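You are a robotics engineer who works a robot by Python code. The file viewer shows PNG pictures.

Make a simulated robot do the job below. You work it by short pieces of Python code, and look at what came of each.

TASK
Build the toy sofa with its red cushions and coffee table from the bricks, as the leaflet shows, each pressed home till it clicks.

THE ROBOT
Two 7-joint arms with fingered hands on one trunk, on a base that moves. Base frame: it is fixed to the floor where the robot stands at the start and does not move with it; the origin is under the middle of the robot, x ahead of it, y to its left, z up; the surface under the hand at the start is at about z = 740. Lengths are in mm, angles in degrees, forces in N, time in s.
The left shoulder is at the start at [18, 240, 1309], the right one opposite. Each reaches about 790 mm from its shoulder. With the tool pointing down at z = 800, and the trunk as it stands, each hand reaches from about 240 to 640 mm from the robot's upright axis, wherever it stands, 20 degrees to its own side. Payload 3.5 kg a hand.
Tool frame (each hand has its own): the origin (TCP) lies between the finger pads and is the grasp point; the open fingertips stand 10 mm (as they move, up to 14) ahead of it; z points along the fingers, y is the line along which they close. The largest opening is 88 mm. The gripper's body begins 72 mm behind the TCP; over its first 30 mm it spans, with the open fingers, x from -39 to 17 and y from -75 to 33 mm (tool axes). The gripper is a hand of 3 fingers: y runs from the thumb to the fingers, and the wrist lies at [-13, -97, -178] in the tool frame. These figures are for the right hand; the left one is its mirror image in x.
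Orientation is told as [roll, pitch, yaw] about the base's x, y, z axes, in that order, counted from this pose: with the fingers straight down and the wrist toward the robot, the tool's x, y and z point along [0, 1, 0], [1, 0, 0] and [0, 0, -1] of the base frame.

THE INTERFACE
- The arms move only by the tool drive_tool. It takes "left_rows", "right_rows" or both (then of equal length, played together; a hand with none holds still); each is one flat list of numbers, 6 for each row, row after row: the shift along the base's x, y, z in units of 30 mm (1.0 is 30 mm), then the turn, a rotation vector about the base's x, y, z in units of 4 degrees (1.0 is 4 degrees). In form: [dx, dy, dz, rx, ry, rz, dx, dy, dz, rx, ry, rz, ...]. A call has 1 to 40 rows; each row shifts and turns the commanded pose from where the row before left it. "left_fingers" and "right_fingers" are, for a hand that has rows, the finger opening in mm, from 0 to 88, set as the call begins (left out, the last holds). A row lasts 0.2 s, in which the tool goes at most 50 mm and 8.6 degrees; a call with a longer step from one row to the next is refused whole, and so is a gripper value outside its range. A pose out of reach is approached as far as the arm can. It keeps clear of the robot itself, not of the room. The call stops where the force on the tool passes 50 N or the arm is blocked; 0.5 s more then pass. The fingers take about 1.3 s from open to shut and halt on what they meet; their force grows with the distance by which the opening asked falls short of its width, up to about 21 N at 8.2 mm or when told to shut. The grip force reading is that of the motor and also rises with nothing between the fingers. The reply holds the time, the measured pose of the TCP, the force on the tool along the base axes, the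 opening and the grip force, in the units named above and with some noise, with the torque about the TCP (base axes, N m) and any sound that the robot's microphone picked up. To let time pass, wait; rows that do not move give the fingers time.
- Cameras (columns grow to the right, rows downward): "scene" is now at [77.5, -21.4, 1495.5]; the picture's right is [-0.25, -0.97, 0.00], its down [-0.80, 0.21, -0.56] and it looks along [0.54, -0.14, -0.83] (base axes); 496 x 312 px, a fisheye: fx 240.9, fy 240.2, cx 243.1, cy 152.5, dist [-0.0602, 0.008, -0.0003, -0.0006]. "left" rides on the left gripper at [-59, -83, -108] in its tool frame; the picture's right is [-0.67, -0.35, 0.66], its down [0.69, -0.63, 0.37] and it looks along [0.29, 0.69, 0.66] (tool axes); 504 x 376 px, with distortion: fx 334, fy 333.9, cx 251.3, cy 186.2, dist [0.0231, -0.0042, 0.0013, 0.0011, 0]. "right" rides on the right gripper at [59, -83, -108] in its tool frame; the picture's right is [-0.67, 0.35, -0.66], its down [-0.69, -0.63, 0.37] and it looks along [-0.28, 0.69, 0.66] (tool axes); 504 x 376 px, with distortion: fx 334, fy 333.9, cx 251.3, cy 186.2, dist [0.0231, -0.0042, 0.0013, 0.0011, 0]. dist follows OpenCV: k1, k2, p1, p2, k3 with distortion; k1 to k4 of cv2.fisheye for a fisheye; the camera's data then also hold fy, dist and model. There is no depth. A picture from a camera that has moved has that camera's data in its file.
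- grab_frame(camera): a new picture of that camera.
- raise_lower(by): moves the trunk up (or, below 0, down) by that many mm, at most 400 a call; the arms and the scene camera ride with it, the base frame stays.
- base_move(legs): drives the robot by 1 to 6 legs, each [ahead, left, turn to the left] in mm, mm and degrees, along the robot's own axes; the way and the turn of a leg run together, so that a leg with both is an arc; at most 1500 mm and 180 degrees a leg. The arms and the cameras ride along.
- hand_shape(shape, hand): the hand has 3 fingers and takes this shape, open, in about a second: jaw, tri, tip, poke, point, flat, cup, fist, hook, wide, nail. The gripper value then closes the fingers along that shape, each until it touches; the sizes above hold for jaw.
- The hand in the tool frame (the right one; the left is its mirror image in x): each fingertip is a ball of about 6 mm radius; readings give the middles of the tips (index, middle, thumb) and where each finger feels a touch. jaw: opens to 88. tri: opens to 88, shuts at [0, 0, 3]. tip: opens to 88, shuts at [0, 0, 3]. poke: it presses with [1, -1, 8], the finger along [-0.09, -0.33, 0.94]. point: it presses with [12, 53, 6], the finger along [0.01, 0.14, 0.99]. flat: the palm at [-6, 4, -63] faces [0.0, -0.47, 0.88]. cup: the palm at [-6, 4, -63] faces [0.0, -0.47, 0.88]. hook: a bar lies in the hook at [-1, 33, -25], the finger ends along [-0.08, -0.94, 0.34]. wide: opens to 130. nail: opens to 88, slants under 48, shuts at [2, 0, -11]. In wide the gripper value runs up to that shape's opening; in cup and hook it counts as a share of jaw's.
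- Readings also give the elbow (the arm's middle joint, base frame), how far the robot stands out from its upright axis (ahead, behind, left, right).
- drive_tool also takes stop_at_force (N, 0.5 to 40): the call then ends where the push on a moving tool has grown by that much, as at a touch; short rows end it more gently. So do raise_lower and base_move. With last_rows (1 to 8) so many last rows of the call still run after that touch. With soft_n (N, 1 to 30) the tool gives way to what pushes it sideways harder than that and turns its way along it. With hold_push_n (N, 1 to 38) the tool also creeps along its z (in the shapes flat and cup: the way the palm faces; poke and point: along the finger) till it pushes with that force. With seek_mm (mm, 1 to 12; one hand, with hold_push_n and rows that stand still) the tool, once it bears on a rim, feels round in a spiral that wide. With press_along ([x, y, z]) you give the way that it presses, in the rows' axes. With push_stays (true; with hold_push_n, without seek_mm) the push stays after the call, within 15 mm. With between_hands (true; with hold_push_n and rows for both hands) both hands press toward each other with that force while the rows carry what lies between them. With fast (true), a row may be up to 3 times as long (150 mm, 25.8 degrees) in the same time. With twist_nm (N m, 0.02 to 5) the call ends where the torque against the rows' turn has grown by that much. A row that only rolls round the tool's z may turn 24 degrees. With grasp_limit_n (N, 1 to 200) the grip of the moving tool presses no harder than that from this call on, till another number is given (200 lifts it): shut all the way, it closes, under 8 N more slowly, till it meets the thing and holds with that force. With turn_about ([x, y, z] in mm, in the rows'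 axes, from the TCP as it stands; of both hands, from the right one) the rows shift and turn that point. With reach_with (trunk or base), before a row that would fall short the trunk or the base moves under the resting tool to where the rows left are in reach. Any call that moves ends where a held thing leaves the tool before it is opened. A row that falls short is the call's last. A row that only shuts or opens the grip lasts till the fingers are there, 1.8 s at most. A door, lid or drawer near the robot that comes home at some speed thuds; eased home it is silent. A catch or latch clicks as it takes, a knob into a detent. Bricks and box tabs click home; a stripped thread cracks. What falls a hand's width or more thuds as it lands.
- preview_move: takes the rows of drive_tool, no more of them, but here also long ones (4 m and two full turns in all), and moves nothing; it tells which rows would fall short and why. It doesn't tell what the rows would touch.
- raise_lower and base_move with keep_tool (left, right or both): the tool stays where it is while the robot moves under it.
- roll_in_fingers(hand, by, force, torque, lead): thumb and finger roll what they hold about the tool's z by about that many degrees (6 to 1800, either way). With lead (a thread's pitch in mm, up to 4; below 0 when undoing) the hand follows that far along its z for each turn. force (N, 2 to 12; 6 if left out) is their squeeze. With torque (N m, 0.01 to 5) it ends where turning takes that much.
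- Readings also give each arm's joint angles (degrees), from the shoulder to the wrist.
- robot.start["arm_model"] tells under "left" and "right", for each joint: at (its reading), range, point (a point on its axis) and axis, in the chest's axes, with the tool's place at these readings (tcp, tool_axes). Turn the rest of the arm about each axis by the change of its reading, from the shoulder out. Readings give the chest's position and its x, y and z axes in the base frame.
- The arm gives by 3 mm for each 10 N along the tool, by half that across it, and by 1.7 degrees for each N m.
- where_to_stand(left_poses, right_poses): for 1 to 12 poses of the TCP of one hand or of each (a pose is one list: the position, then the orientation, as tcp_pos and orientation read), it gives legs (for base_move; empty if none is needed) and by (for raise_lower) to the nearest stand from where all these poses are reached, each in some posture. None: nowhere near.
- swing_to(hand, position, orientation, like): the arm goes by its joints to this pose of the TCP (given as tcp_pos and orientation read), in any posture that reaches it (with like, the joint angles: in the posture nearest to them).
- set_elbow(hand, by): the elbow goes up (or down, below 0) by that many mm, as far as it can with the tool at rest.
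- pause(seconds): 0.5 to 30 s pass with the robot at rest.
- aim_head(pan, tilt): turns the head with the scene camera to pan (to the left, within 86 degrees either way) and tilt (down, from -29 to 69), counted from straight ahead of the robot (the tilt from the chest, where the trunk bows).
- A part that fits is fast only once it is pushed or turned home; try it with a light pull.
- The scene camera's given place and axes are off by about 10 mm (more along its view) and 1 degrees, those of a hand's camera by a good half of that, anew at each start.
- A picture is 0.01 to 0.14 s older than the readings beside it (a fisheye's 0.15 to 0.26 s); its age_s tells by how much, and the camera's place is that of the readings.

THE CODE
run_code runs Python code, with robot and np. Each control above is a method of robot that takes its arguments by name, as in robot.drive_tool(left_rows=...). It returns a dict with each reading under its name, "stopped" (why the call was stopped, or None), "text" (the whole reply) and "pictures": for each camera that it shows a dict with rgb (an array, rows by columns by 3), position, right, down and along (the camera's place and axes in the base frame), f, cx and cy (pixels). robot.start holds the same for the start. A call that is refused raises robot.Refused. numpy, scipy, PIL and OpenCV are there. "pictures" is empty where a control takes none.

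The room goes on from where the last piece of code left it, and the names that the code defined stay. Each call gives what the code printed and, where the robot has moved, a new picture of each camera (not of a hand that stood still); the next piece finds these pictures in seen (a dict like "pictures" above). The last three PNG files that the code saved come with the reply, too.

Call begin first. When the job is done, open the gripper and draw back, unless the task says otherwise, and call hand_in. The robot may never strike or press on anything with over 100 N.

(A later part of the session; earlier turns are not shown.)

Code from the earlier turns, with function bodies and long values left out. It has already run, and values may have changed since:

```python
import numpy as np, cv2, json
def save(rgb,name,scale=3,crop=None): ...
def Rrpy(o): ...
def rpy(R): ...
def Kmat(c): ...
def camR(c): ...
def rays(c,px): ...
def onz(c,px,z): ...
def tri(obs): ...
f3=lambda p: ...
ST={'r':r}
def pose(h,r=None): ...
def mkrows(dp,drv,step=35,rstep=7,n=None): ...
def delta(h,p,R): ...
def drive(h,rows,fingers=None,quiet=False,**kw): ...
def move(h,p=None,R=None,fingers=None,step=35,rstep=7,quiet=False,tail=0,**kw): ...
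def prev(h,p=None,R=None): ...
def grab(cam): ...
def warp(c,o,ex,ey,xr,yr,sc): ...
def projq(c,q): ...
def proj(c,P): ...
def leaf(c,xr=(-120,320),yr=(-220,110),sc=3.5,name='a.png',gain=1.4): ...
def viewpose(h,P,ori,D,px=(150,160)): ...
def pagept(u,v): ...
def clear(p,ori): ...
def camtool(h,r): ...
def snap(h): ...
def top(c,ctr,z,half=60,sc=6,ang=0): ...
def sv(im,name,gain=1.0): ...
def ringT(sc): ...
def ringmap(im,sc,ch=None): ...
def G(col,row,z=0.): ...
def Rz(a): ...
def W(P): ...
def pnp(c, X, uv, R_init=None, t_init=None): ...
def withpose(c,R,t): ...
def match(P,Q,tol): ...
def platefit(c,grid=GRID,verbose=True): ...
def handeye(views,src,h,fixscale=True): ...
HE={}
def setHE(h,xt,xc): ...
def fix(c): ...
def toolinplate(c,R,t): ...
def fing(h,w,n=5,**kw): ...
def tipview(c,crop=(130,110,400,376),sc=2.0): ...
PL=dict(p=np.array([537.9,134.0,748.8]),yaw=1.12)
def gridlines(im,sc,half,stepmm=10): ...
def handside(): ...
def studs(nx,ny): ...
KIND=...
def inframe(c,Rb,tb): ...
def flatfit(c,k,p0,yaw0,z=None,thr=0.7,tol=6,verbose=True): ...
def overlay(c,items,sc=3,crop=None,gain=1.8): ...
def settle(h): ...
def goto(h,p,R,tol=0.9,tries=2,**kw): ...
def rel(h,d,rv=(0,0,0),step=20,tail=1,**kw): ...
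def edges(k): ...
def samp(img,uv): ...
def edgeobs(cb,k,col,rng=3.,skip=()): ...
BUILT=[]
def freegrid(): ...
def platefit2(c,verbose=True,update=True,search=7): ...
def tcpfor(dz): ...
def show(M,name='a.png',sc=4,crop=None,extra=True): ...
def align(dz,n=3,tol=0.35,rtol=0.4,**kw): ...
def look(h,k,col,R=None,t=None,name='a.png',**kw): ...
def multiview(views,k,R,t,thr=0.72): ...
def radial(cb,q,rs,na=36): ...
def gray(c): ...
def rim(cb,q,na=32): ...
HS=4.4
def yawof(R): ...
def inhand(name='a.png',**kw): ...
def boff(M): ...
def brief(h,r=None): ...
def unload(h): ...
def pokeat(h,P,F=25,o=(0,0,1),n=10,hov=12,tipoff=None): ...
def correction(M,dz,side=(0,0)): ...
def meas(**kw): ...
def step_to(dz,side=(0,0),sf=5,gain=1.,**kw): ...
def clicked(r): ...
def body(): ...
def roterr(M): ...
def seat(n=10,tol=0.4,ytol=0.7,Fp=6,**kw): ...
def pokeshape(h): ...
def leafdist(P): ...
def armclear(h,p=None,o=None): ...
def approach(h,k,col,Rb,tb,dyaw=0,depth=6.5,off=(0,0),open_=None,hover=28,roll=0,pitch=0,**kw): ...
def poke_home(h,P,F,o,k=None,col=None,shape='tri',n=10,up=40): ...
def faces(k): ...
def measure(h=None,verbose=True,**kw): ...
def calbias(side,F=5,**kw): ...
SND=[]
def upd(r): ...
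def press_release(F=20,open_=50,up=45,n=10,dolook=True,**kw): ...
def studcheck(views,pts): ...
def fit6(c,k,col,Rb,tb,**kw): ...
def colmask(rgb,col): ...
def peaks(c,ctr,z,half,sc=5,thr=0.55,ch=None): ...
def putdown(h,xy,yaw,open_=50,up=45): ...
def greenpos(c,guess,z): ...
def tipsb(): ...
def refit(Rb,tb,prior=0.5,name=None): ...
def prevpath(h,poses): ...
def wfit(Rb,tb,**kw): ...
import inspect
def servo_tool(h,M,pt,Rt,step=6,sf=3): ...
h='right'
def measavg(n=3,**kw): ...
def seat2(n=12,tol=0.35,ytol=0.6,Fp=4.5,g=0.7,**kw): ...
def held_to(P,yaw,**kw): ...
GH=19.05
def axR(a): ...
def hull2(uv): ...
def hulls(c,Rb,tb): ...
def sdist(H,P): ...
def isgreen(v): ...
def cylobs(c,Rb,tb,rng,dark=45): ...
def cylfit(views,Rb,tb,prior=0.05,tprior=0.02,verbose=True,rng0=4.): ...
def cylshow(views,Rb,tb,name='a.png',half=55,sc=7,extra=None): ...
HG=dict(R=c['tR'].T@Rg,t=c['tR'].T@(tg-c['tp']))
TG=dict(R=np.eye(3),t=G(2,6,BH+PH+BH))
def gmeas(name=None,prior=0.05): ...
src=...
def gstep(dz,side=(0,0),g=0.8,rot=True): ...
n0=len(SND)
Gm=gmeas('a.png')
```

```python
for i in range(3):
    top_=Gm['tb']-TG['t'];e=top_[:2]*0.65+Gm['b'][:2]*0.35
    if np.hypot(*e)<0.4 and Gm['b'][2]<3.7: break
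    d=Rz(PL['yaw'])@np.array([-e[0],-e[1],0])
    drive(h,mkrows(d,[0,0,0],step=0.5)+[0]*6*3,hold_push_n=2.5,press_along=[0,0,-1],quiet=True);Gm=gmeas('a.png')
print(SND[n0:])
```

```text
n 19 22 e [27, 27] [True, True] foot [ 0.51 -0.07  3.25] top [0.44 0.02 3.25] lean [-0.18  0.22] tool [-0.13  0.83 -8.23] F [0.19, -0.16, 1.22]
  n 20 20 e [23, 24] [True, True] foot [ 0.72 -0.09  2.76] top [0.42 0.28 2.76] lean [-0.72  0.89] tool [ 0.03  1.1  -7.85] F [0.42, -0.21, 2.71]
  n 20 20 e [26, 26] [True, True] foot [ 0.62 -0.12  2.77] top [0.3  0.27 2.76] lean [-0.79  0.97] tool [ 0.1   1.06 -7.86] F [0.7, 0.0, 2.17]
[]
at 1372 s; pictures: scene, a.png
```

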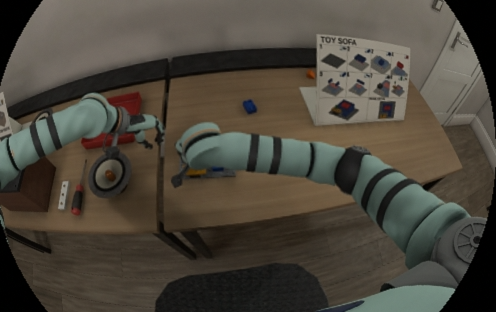

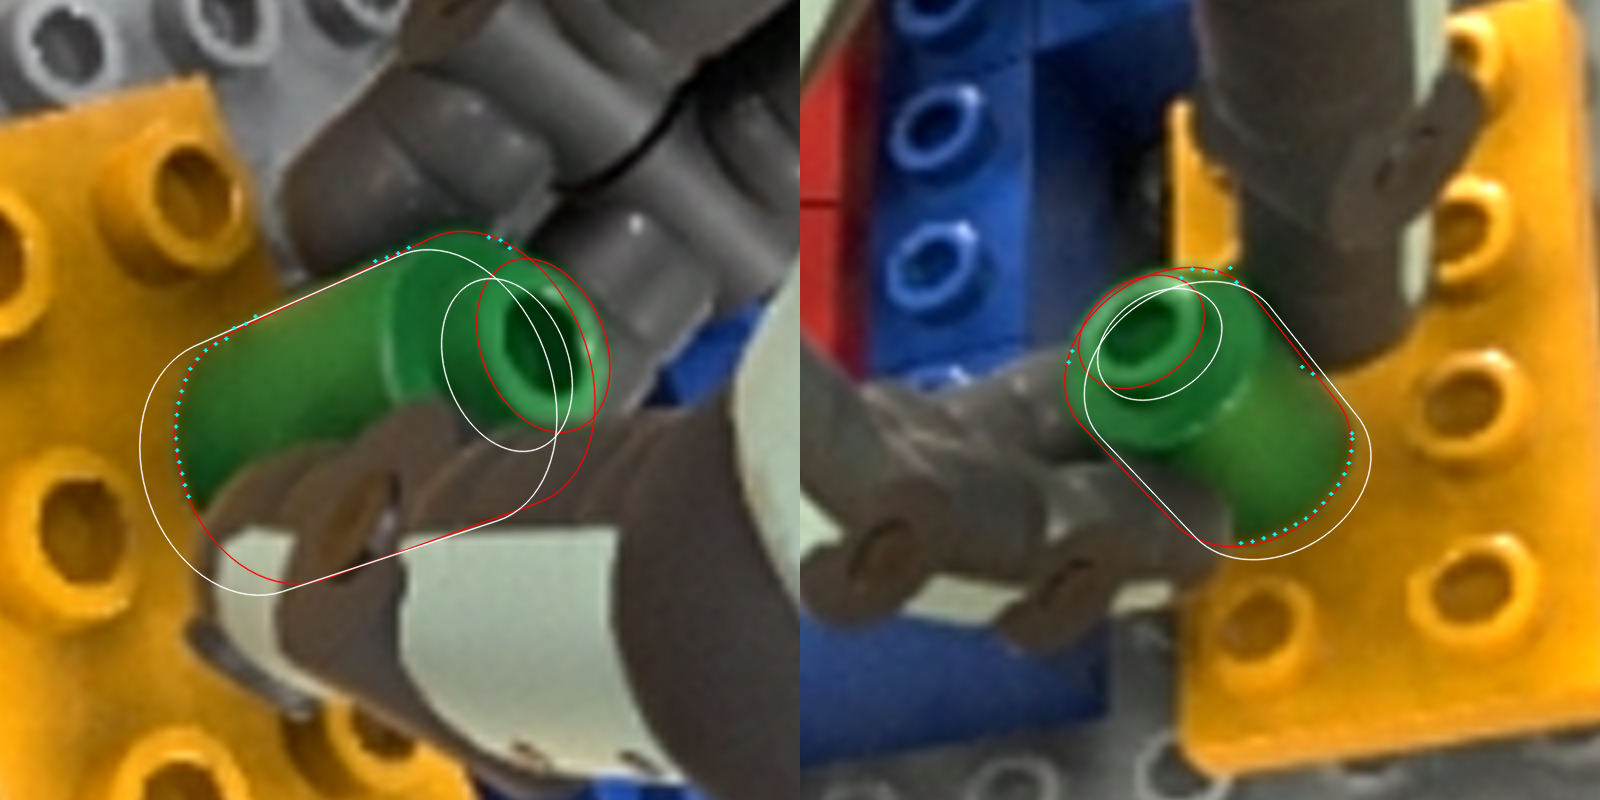

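```python
n0=len(SND)
drive(h,[0]*6*10,fingers=0,grasp_limit_n=9,hold_push_n=7,press_along=[0,0,-1]);Gm=gmeas('a.png');print(SND[n0:],ST['r'].get('right_touch'))
```

```text
>> heard: click
right t 1374.4 pos [505.1, 188.2, 786.5] ori [-1.0, 0.2, 27.8] F [1.01, -0.35, 4.59] T [0.0, -0.07, 0.01] w 8.1 gf 8.8
  n 18 18 e [29, 23] [True, False] foot [ 0.51 -0.02  0.17] top [-0.3   0.08  0.16] lean [-1.99  0.24] tool [ 0.35  0.76 -8.87] F [0.71, -0.49, 6.52]
[(1374.4, 'heard: click')] [[4.7, 7.9, 3.5], [-4.8, 7.8, 3.9], [1.1, -6.6, 3.1]]
at 1375 s; pictures: scene, right, a.png
```

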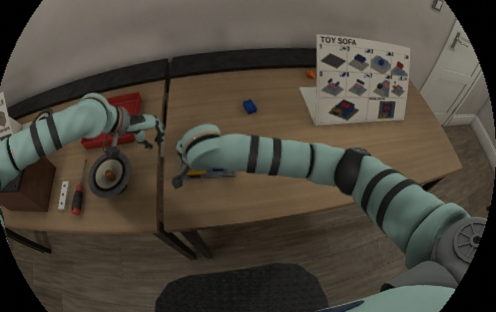

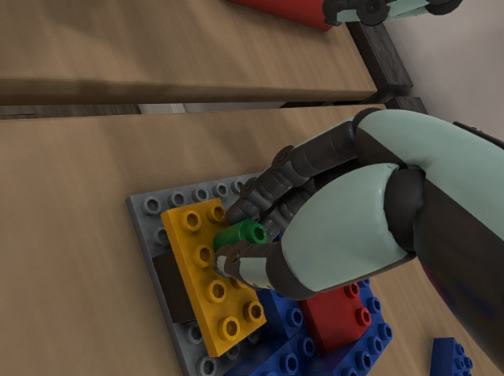

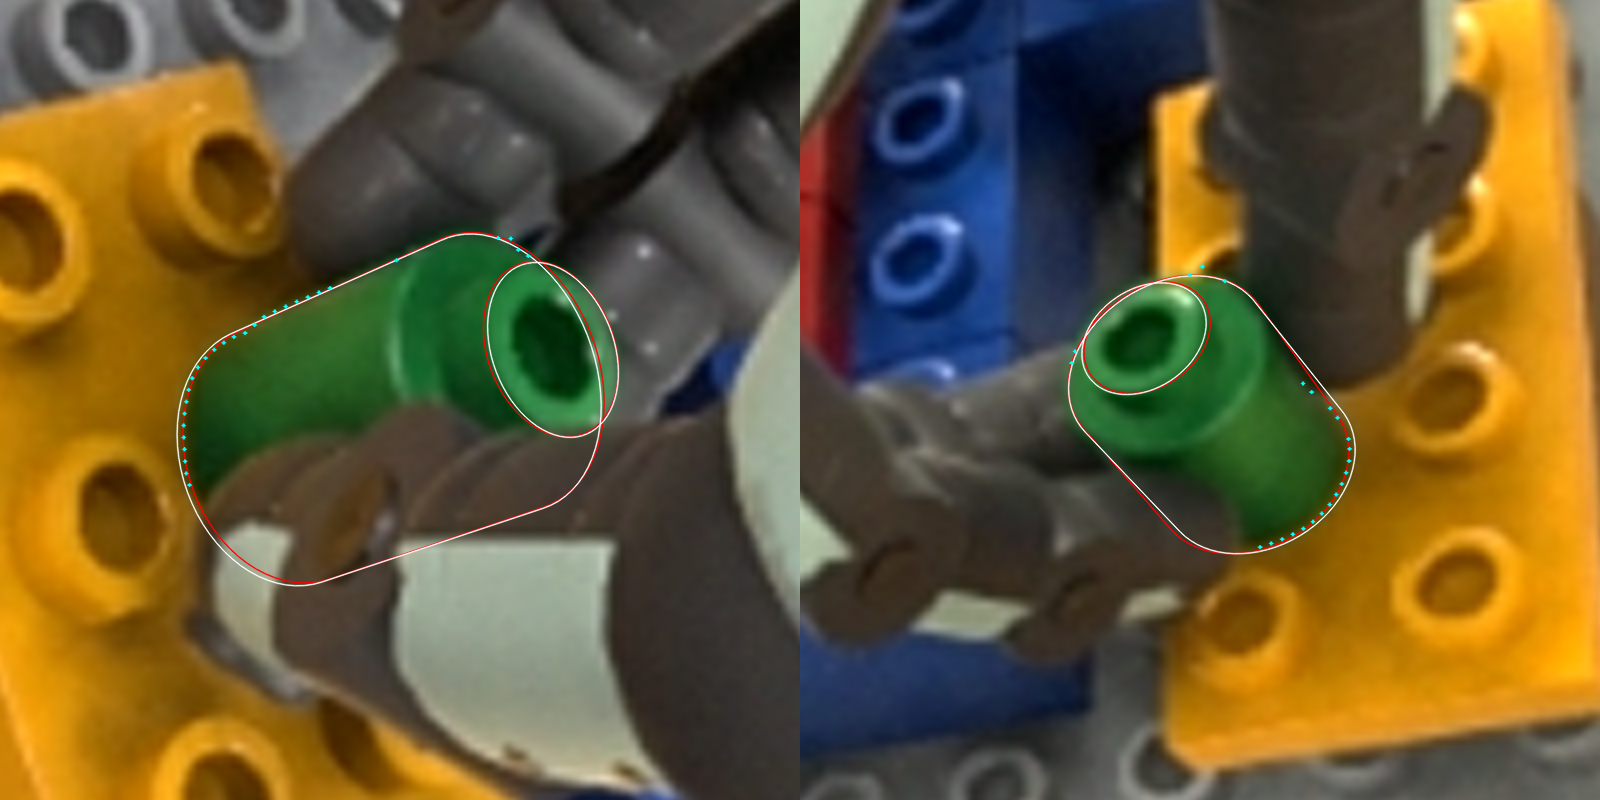

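```python
n0=len(SND)
drive(h,[0]*6*7,fingers=0,grasp_limit_n=3,hold_push_n=2,press_along=[0,0,-1]);Gm=gmeas()
r=fing(h,19,6,grasp_limit_n=200);brief(h);print(r.get('right_touch'),r['right_fingertips'])
rel(h,(0,0,6),step=2,quiet=True);print(ST['r'].get('right_touch'))
fing(h,26,3);rel(h,(0,0,45),step=6,quiet=True)
cR=fix(snap('right'));cL=fix(snap('left'));pR=platefit2(cR);pL_=platefit2(cL,update=False)
Rg,tg=cylfit([pR,pL_],np.eye(3),TG['t']);print(tg-TG['t'],SND[n0:]);cylshow([pR,pL_],Rg,tg,half=50,sc=8,extra=(np.eye(3),TG['t']))
```

```text
right t 1377.2 pos [504.9, 188.4, 786.9] ori [-1.0, 0.3, 27.8] F [0.82, 0.21, 3.19] T [0.01, -0.03, 0.01] w 7.5 gf 3.1
  n 19 19 e [32, 22] [True, True] foot [ 0.57 -0.15 -0.07] top [ 0.12  0.02 -0.07] lean [-1.11  0.4 ] tool [-0.19  0.79 -8.12] F [1.19, 0.04, 2.51]
right t 1380.4 pos [504.9, 189.2, 786.2] ori [-1.0, 0.3, 27.8] F [-0.34, 0.02, 1.91] T [-0.01, -0.01, -0.01] w 18.2 gf 0.1
[[9.8, 17.7, 10.2], [-10.2, 28.3, 2.0], None] [[6.7, 16.5, 3.8], [-7.7, 16.6, 4.2], [-0.4, -16.8, 3.5]]
None
plate n 29 rms 0.11 at [543.89 148.06 749.23] rpy [-0.05  0.22 -5.12]
plate n 30 rms 0.08 at [544.08 145.99 747.44] rpy [-0.18 -0.08 -5.11]
cyl edges [45, 47] stud [True, True] top [-39.9   40.15  44.8 ] lean deg [-0.61  1.06] off [ 0.02 -0.1 ]
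[ 0.1   0.15 -0.  ] []
at 1385 s; pictures: scene, right, a.png
```

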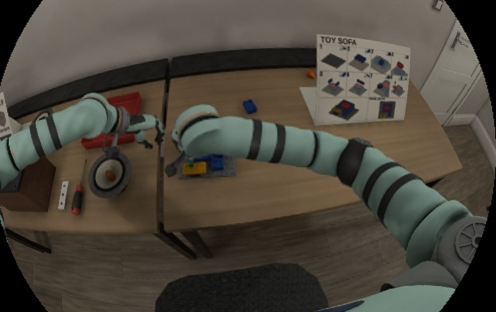

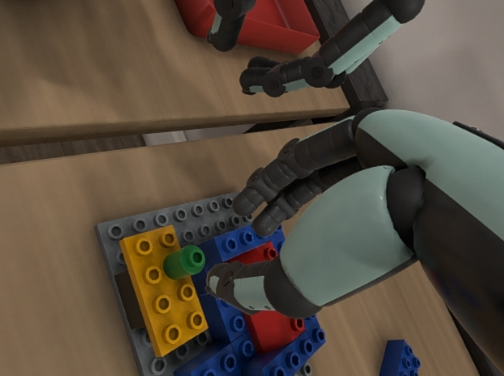

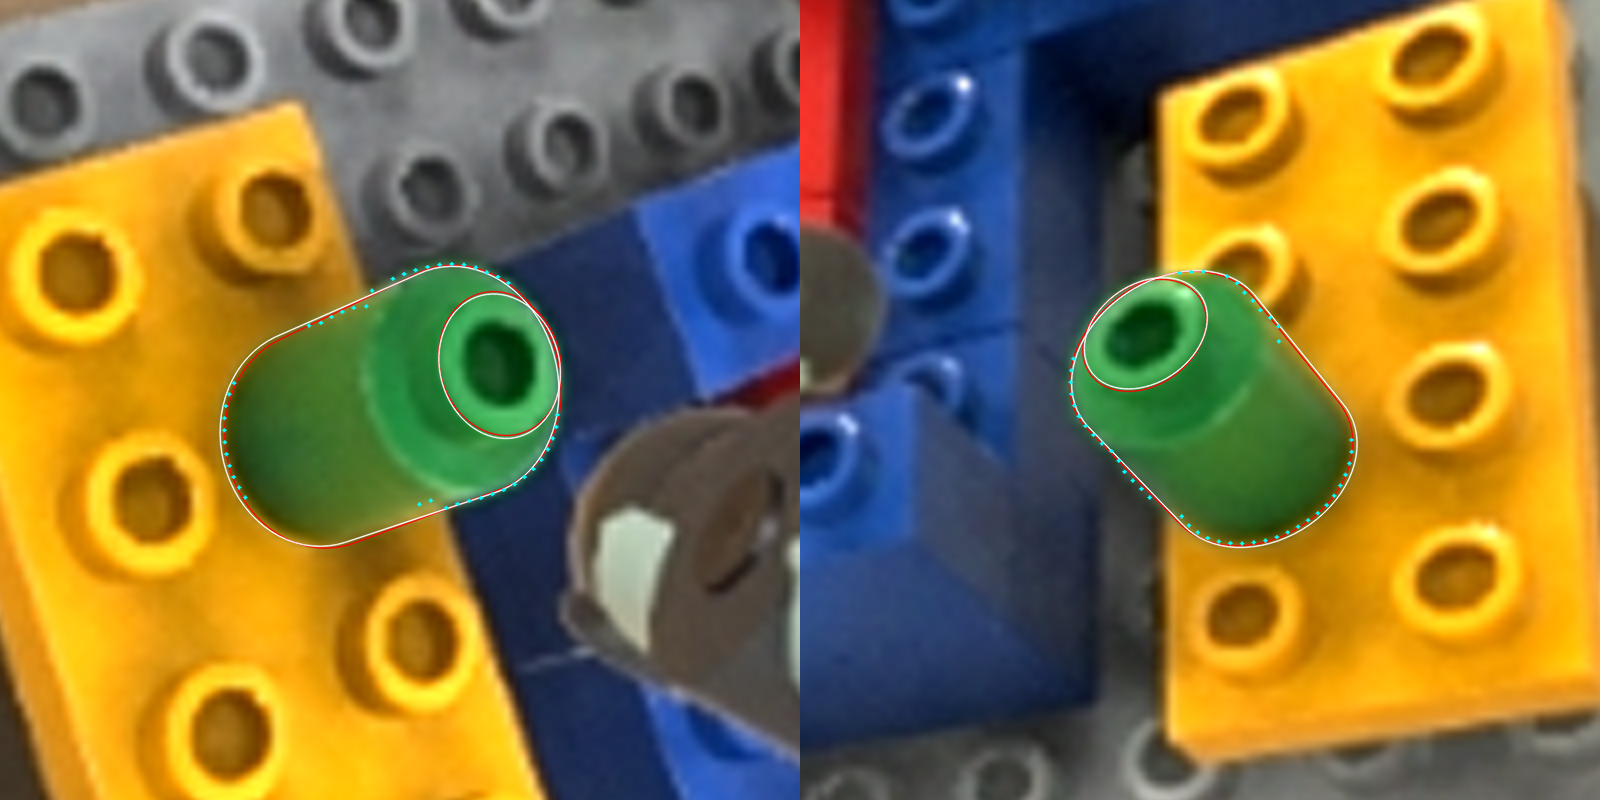

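```python
BUILT.append(('11','green',TG['R'],TG['t']))
print(SND)
ctr=W(np.array([0,0,20.]));views=[]
rel('right',(0,-20,40),quiet=True)
move('left',[560,330,930],[0,0,-50],quiet=True)
for o in ([0,0,40],[0,0,85]):
    p=viewpose('right',ctr,o,270,px=(125,150));print(p)
    assert p[2]>835
    move('right',p,o,quiet=True,tail=2);c=fix(snap('right'));views.append(platefit2(c))
move('right',[480,-130,900],[0,0,30],quiet=True)
for o in ([0,0,-25],[0,0,-85]):
    p=viewpose('left',ctr,o,270,px=(380,150));print(p)
    assert p[2]>835
    if prevpath('left',[(p+[0,0,10],o)]):
        move('left',p+[0,0,10],o,quiet=True,tail=2);c=fix(snap('left'));views.append(platefit2(c,update=False))
g=freegrid()
for k,col,R,t in BUILT:
    S=KIND[k]['S']@R.T+t;S=np.array([q for q in S if np.linalg.norm(g-q,axis=1).min()<0.5]).reshape(-1,3)
    if len(S):
        e=studcheck(views,S);print(k,col,t,'n',np.isfinite(e[:,0]).sum(),'mean',np.nanmean(e,0),'max|dz|',np.nanmax(abs(e[:,2])))
    else: print(k,col,'covered')
ims=[np.clip(v['rgb']*1.7,0,255).astype(np.uint8) for v in views]
def crop(v,im):
    u=proj(v,[[0,0,15]])[0].astype(int);im=cv2.copyMakeBorder(im,140,140,140,140,cv2.BORDER_CONSTANT);return cv2.resize(im[u[1]:u[1]+280,u[0]:u[0]+280],None,fx=2.6,fy=2.6,interpolation=cv2.INTER_CUBIC)
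cs=[crop(v,im) for v,im in zip(views,ims)];sv(np.vstack([np.hstack(cs[:2]),np.hstack(cs[-2:])]),'a.png')
```

```text
[(557.6, 'heard: click'), (904.0, 'heard: click'), (972.7, 'heard: click'), (1028.0, 'heard: click'), (1111.9, 'heard: click'), (1179.9, 'heard: click'), (1305.0, 'heard: click'), (1374.4, 'heard: click')]
[532.38  50.   878.64]
plate n 49 rms 0.10 at [543.98 146.26 750.21] rpy [-0.19  0.17 -5.03]
[605.09  70.59 878.64]
plate n 47 rms 0.16 at [543.71 146.47 749.31] rpy [-0.07 -0.21 -5.1 ]
[505.02 236.22 876.57]
4 every row is in reach
plate n 52 rms 0.08 at [545.25 146.   747.15] rpy [-0.11 -0.04 -5.11]
[600.8  225.8  876.57]
8 every row is in reach
plate n 50 rms 0.13 at [544.81 145.83 747.5 ] rpy [-0.16 -0.11 -5.04]
24 blue [ 16.  -32.   19.2] n 1 mean [-0.01  0.14  0.12] max|dz| 0.12214258203231054
24 blue [16.   0.  19.2] n 2 mean [-0.05 -0.01 -0.02] max|dz| 0.027328325791835084
24 blue [16.  32.  19.2] n 1 mean [-0.06 -0.07  0.13] max|dz| 0.13027495670300127
22 blue [-32.  -32.   19.2] n 4 mean [ 0.01 -0.05  0.05] max|dz| 0.11415350088754295
sl red [ 16.  -16.   38.4] n 2 mean [-0.06 -0.02  0.03] max|dz| 0.09237994973180008
sl red [16.  16.  38.4] n 2 mean [-0.06 -0.06  0.01] max|dz| 0.032303242222255335
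13 blue [ 8.  40.  38.4] n 3 mean [-0.01 -0.06  0.04] max|dz| 0.06308456939643037
13 blue [  8.  -40.   38.4] n 3 mean [-0.02 -0.01 -0.03] max|dz| 0.07177109255285075
16 blue [40.   0.  38.4] n 6 mean [-0.19 -0.02  0.12] max|dz| 0.20118979191919095
22 black covered
p24 yellow [-48.   32.   25.6] n 7 mean [0.03 0.07 0.07] max|dz| 0.17002609128297053
11 green [-40.   40.   44.8] n 1 mean [0.09 0.14 0.03] max|dz| 0.0316419513767201
at 1400 s; pictures: scene, right, left, a.png
```

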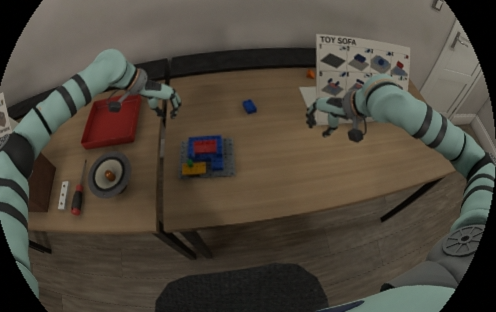

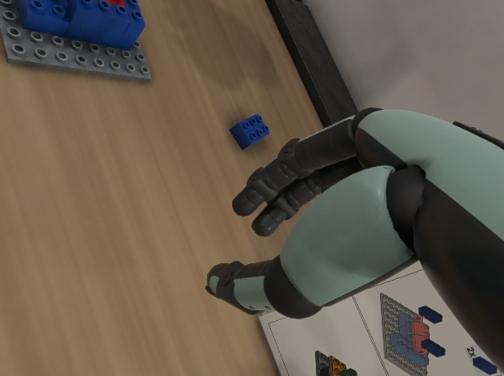

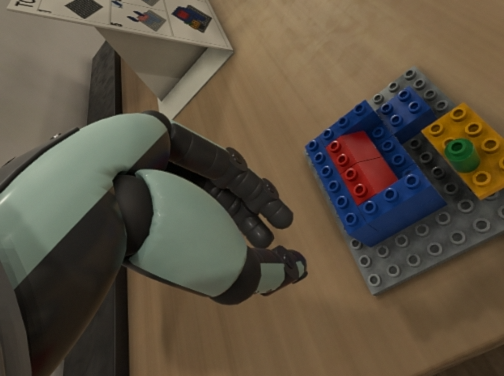

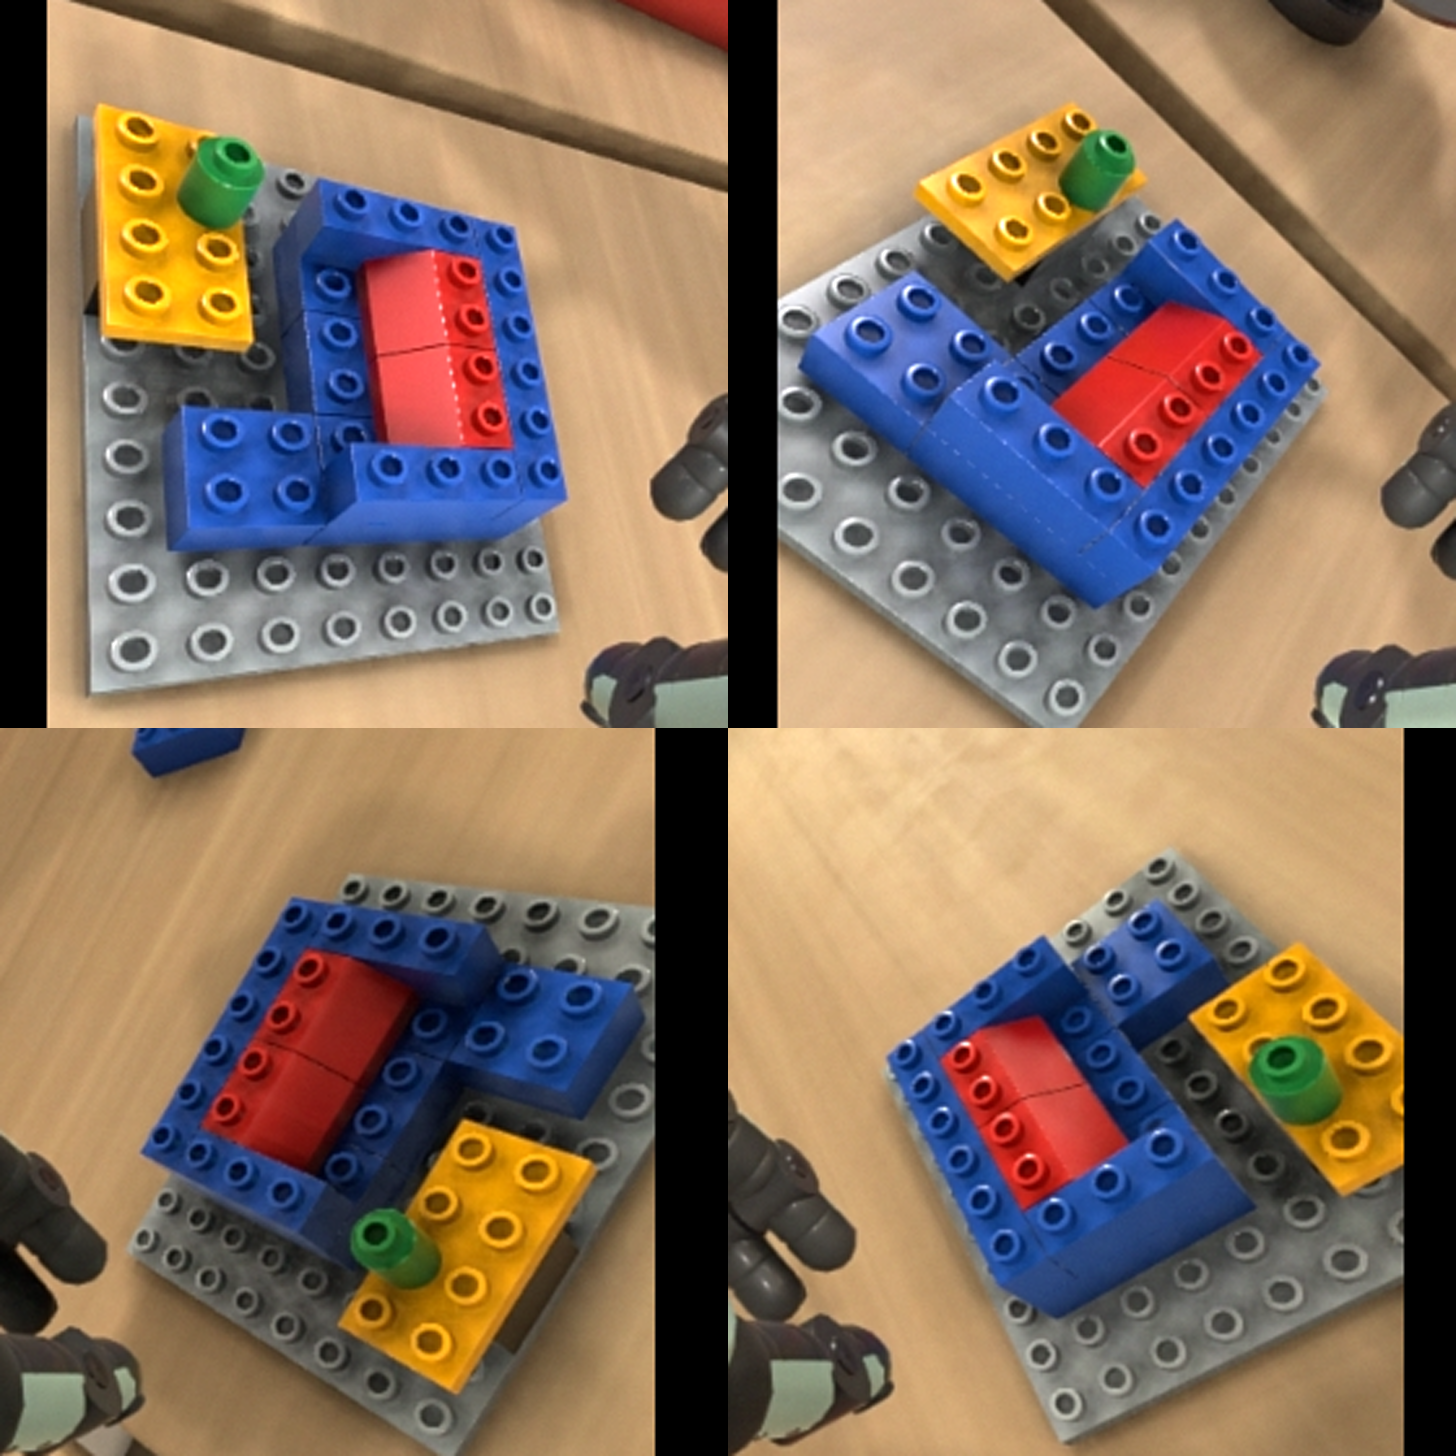

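```python
n0=len(SND)
move('left',[560,290,960],[0,0,-60],quiet=True,fingers=80);move('left',[440,350,980],[0,0,-20],quiet=True)
move('right',[400,-170,960],[0,0,15],quiet=True,fingers=80)
r=upd(robot.pause(seconds=3));brief('left');brief('right');print(SND[n0:])
s=robot.grab_frame(camera='scene')['pictures']['scene']['rgb']
sv(cv2.resize(np.clip(s[40:250,90:430]*1.4,0,255).astype(np.uint8),None,fx=4,fy=4,interpolation=cv2.INTER_CUBIC),'a.png')
```

```text
left t 1407.2 pos [439.4, 349.7, 981.0] ori [0.3, 0.2, -19.8] F [0.18, 0.09, -0.02] T [-0.01, -0.03, -0.02] w 77.5 gf 0.0
right t 1407.2 pos [401.7, -170.5, 959.4] ori [0.1, 0.0, 14.6] F [-0.05, 0.08, 0.1] T [-0.02, 0.06, 0.01] w 80.7 gf 0.1
[]
at 1407 s; pictures: scene, right, left, a.png
```

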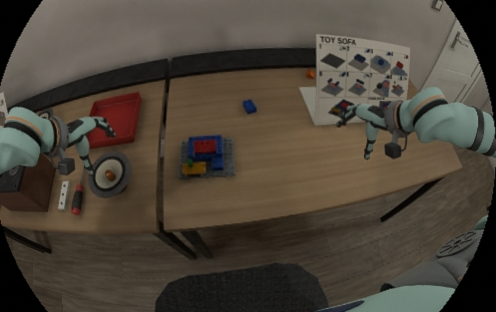

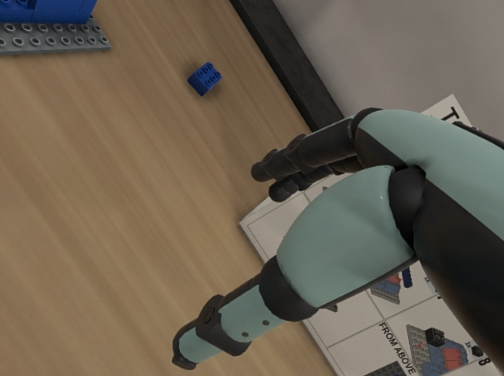

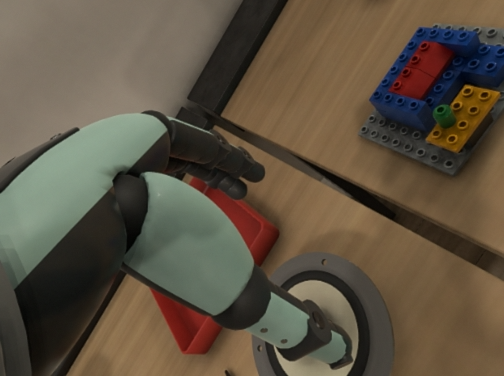

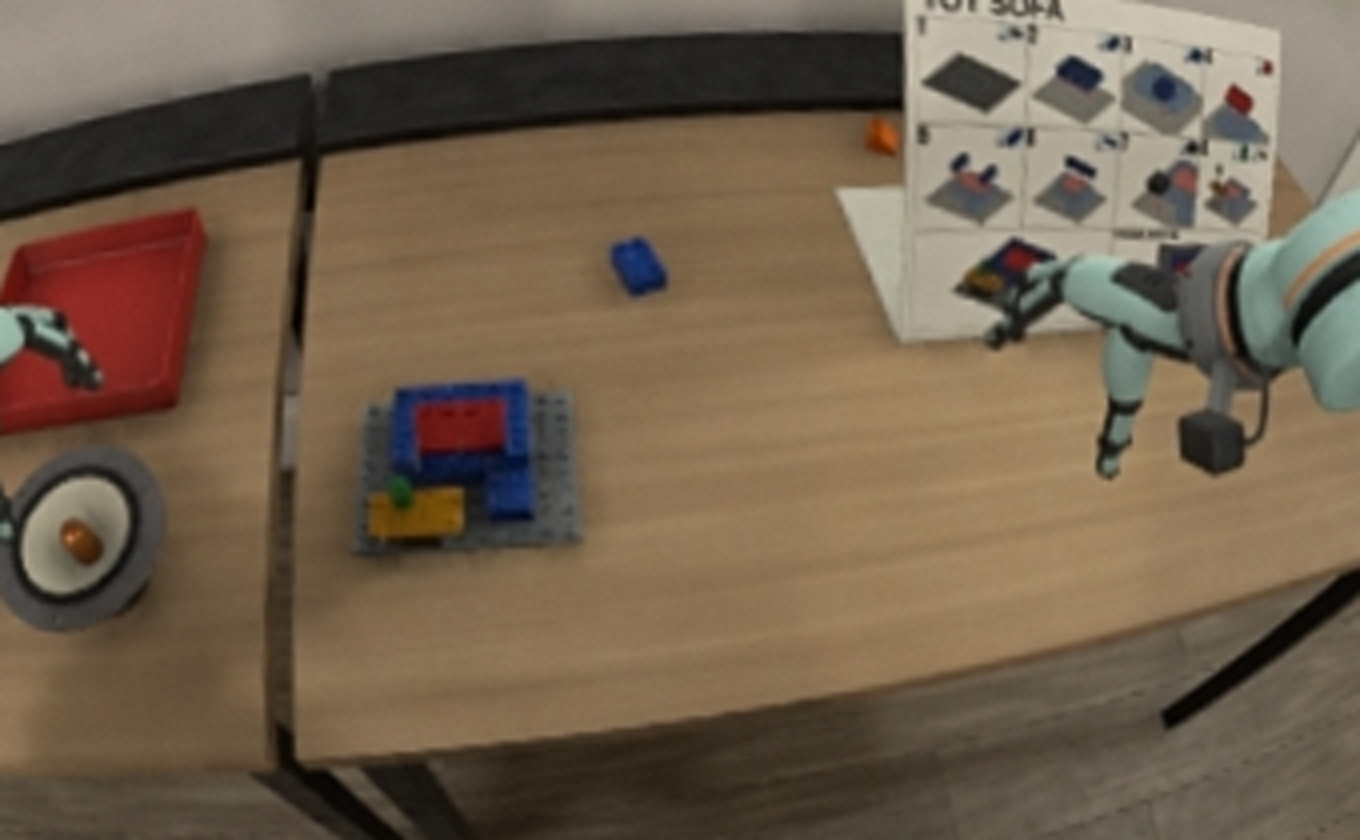

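Request:
hand_in()

```text
Handed in.
```

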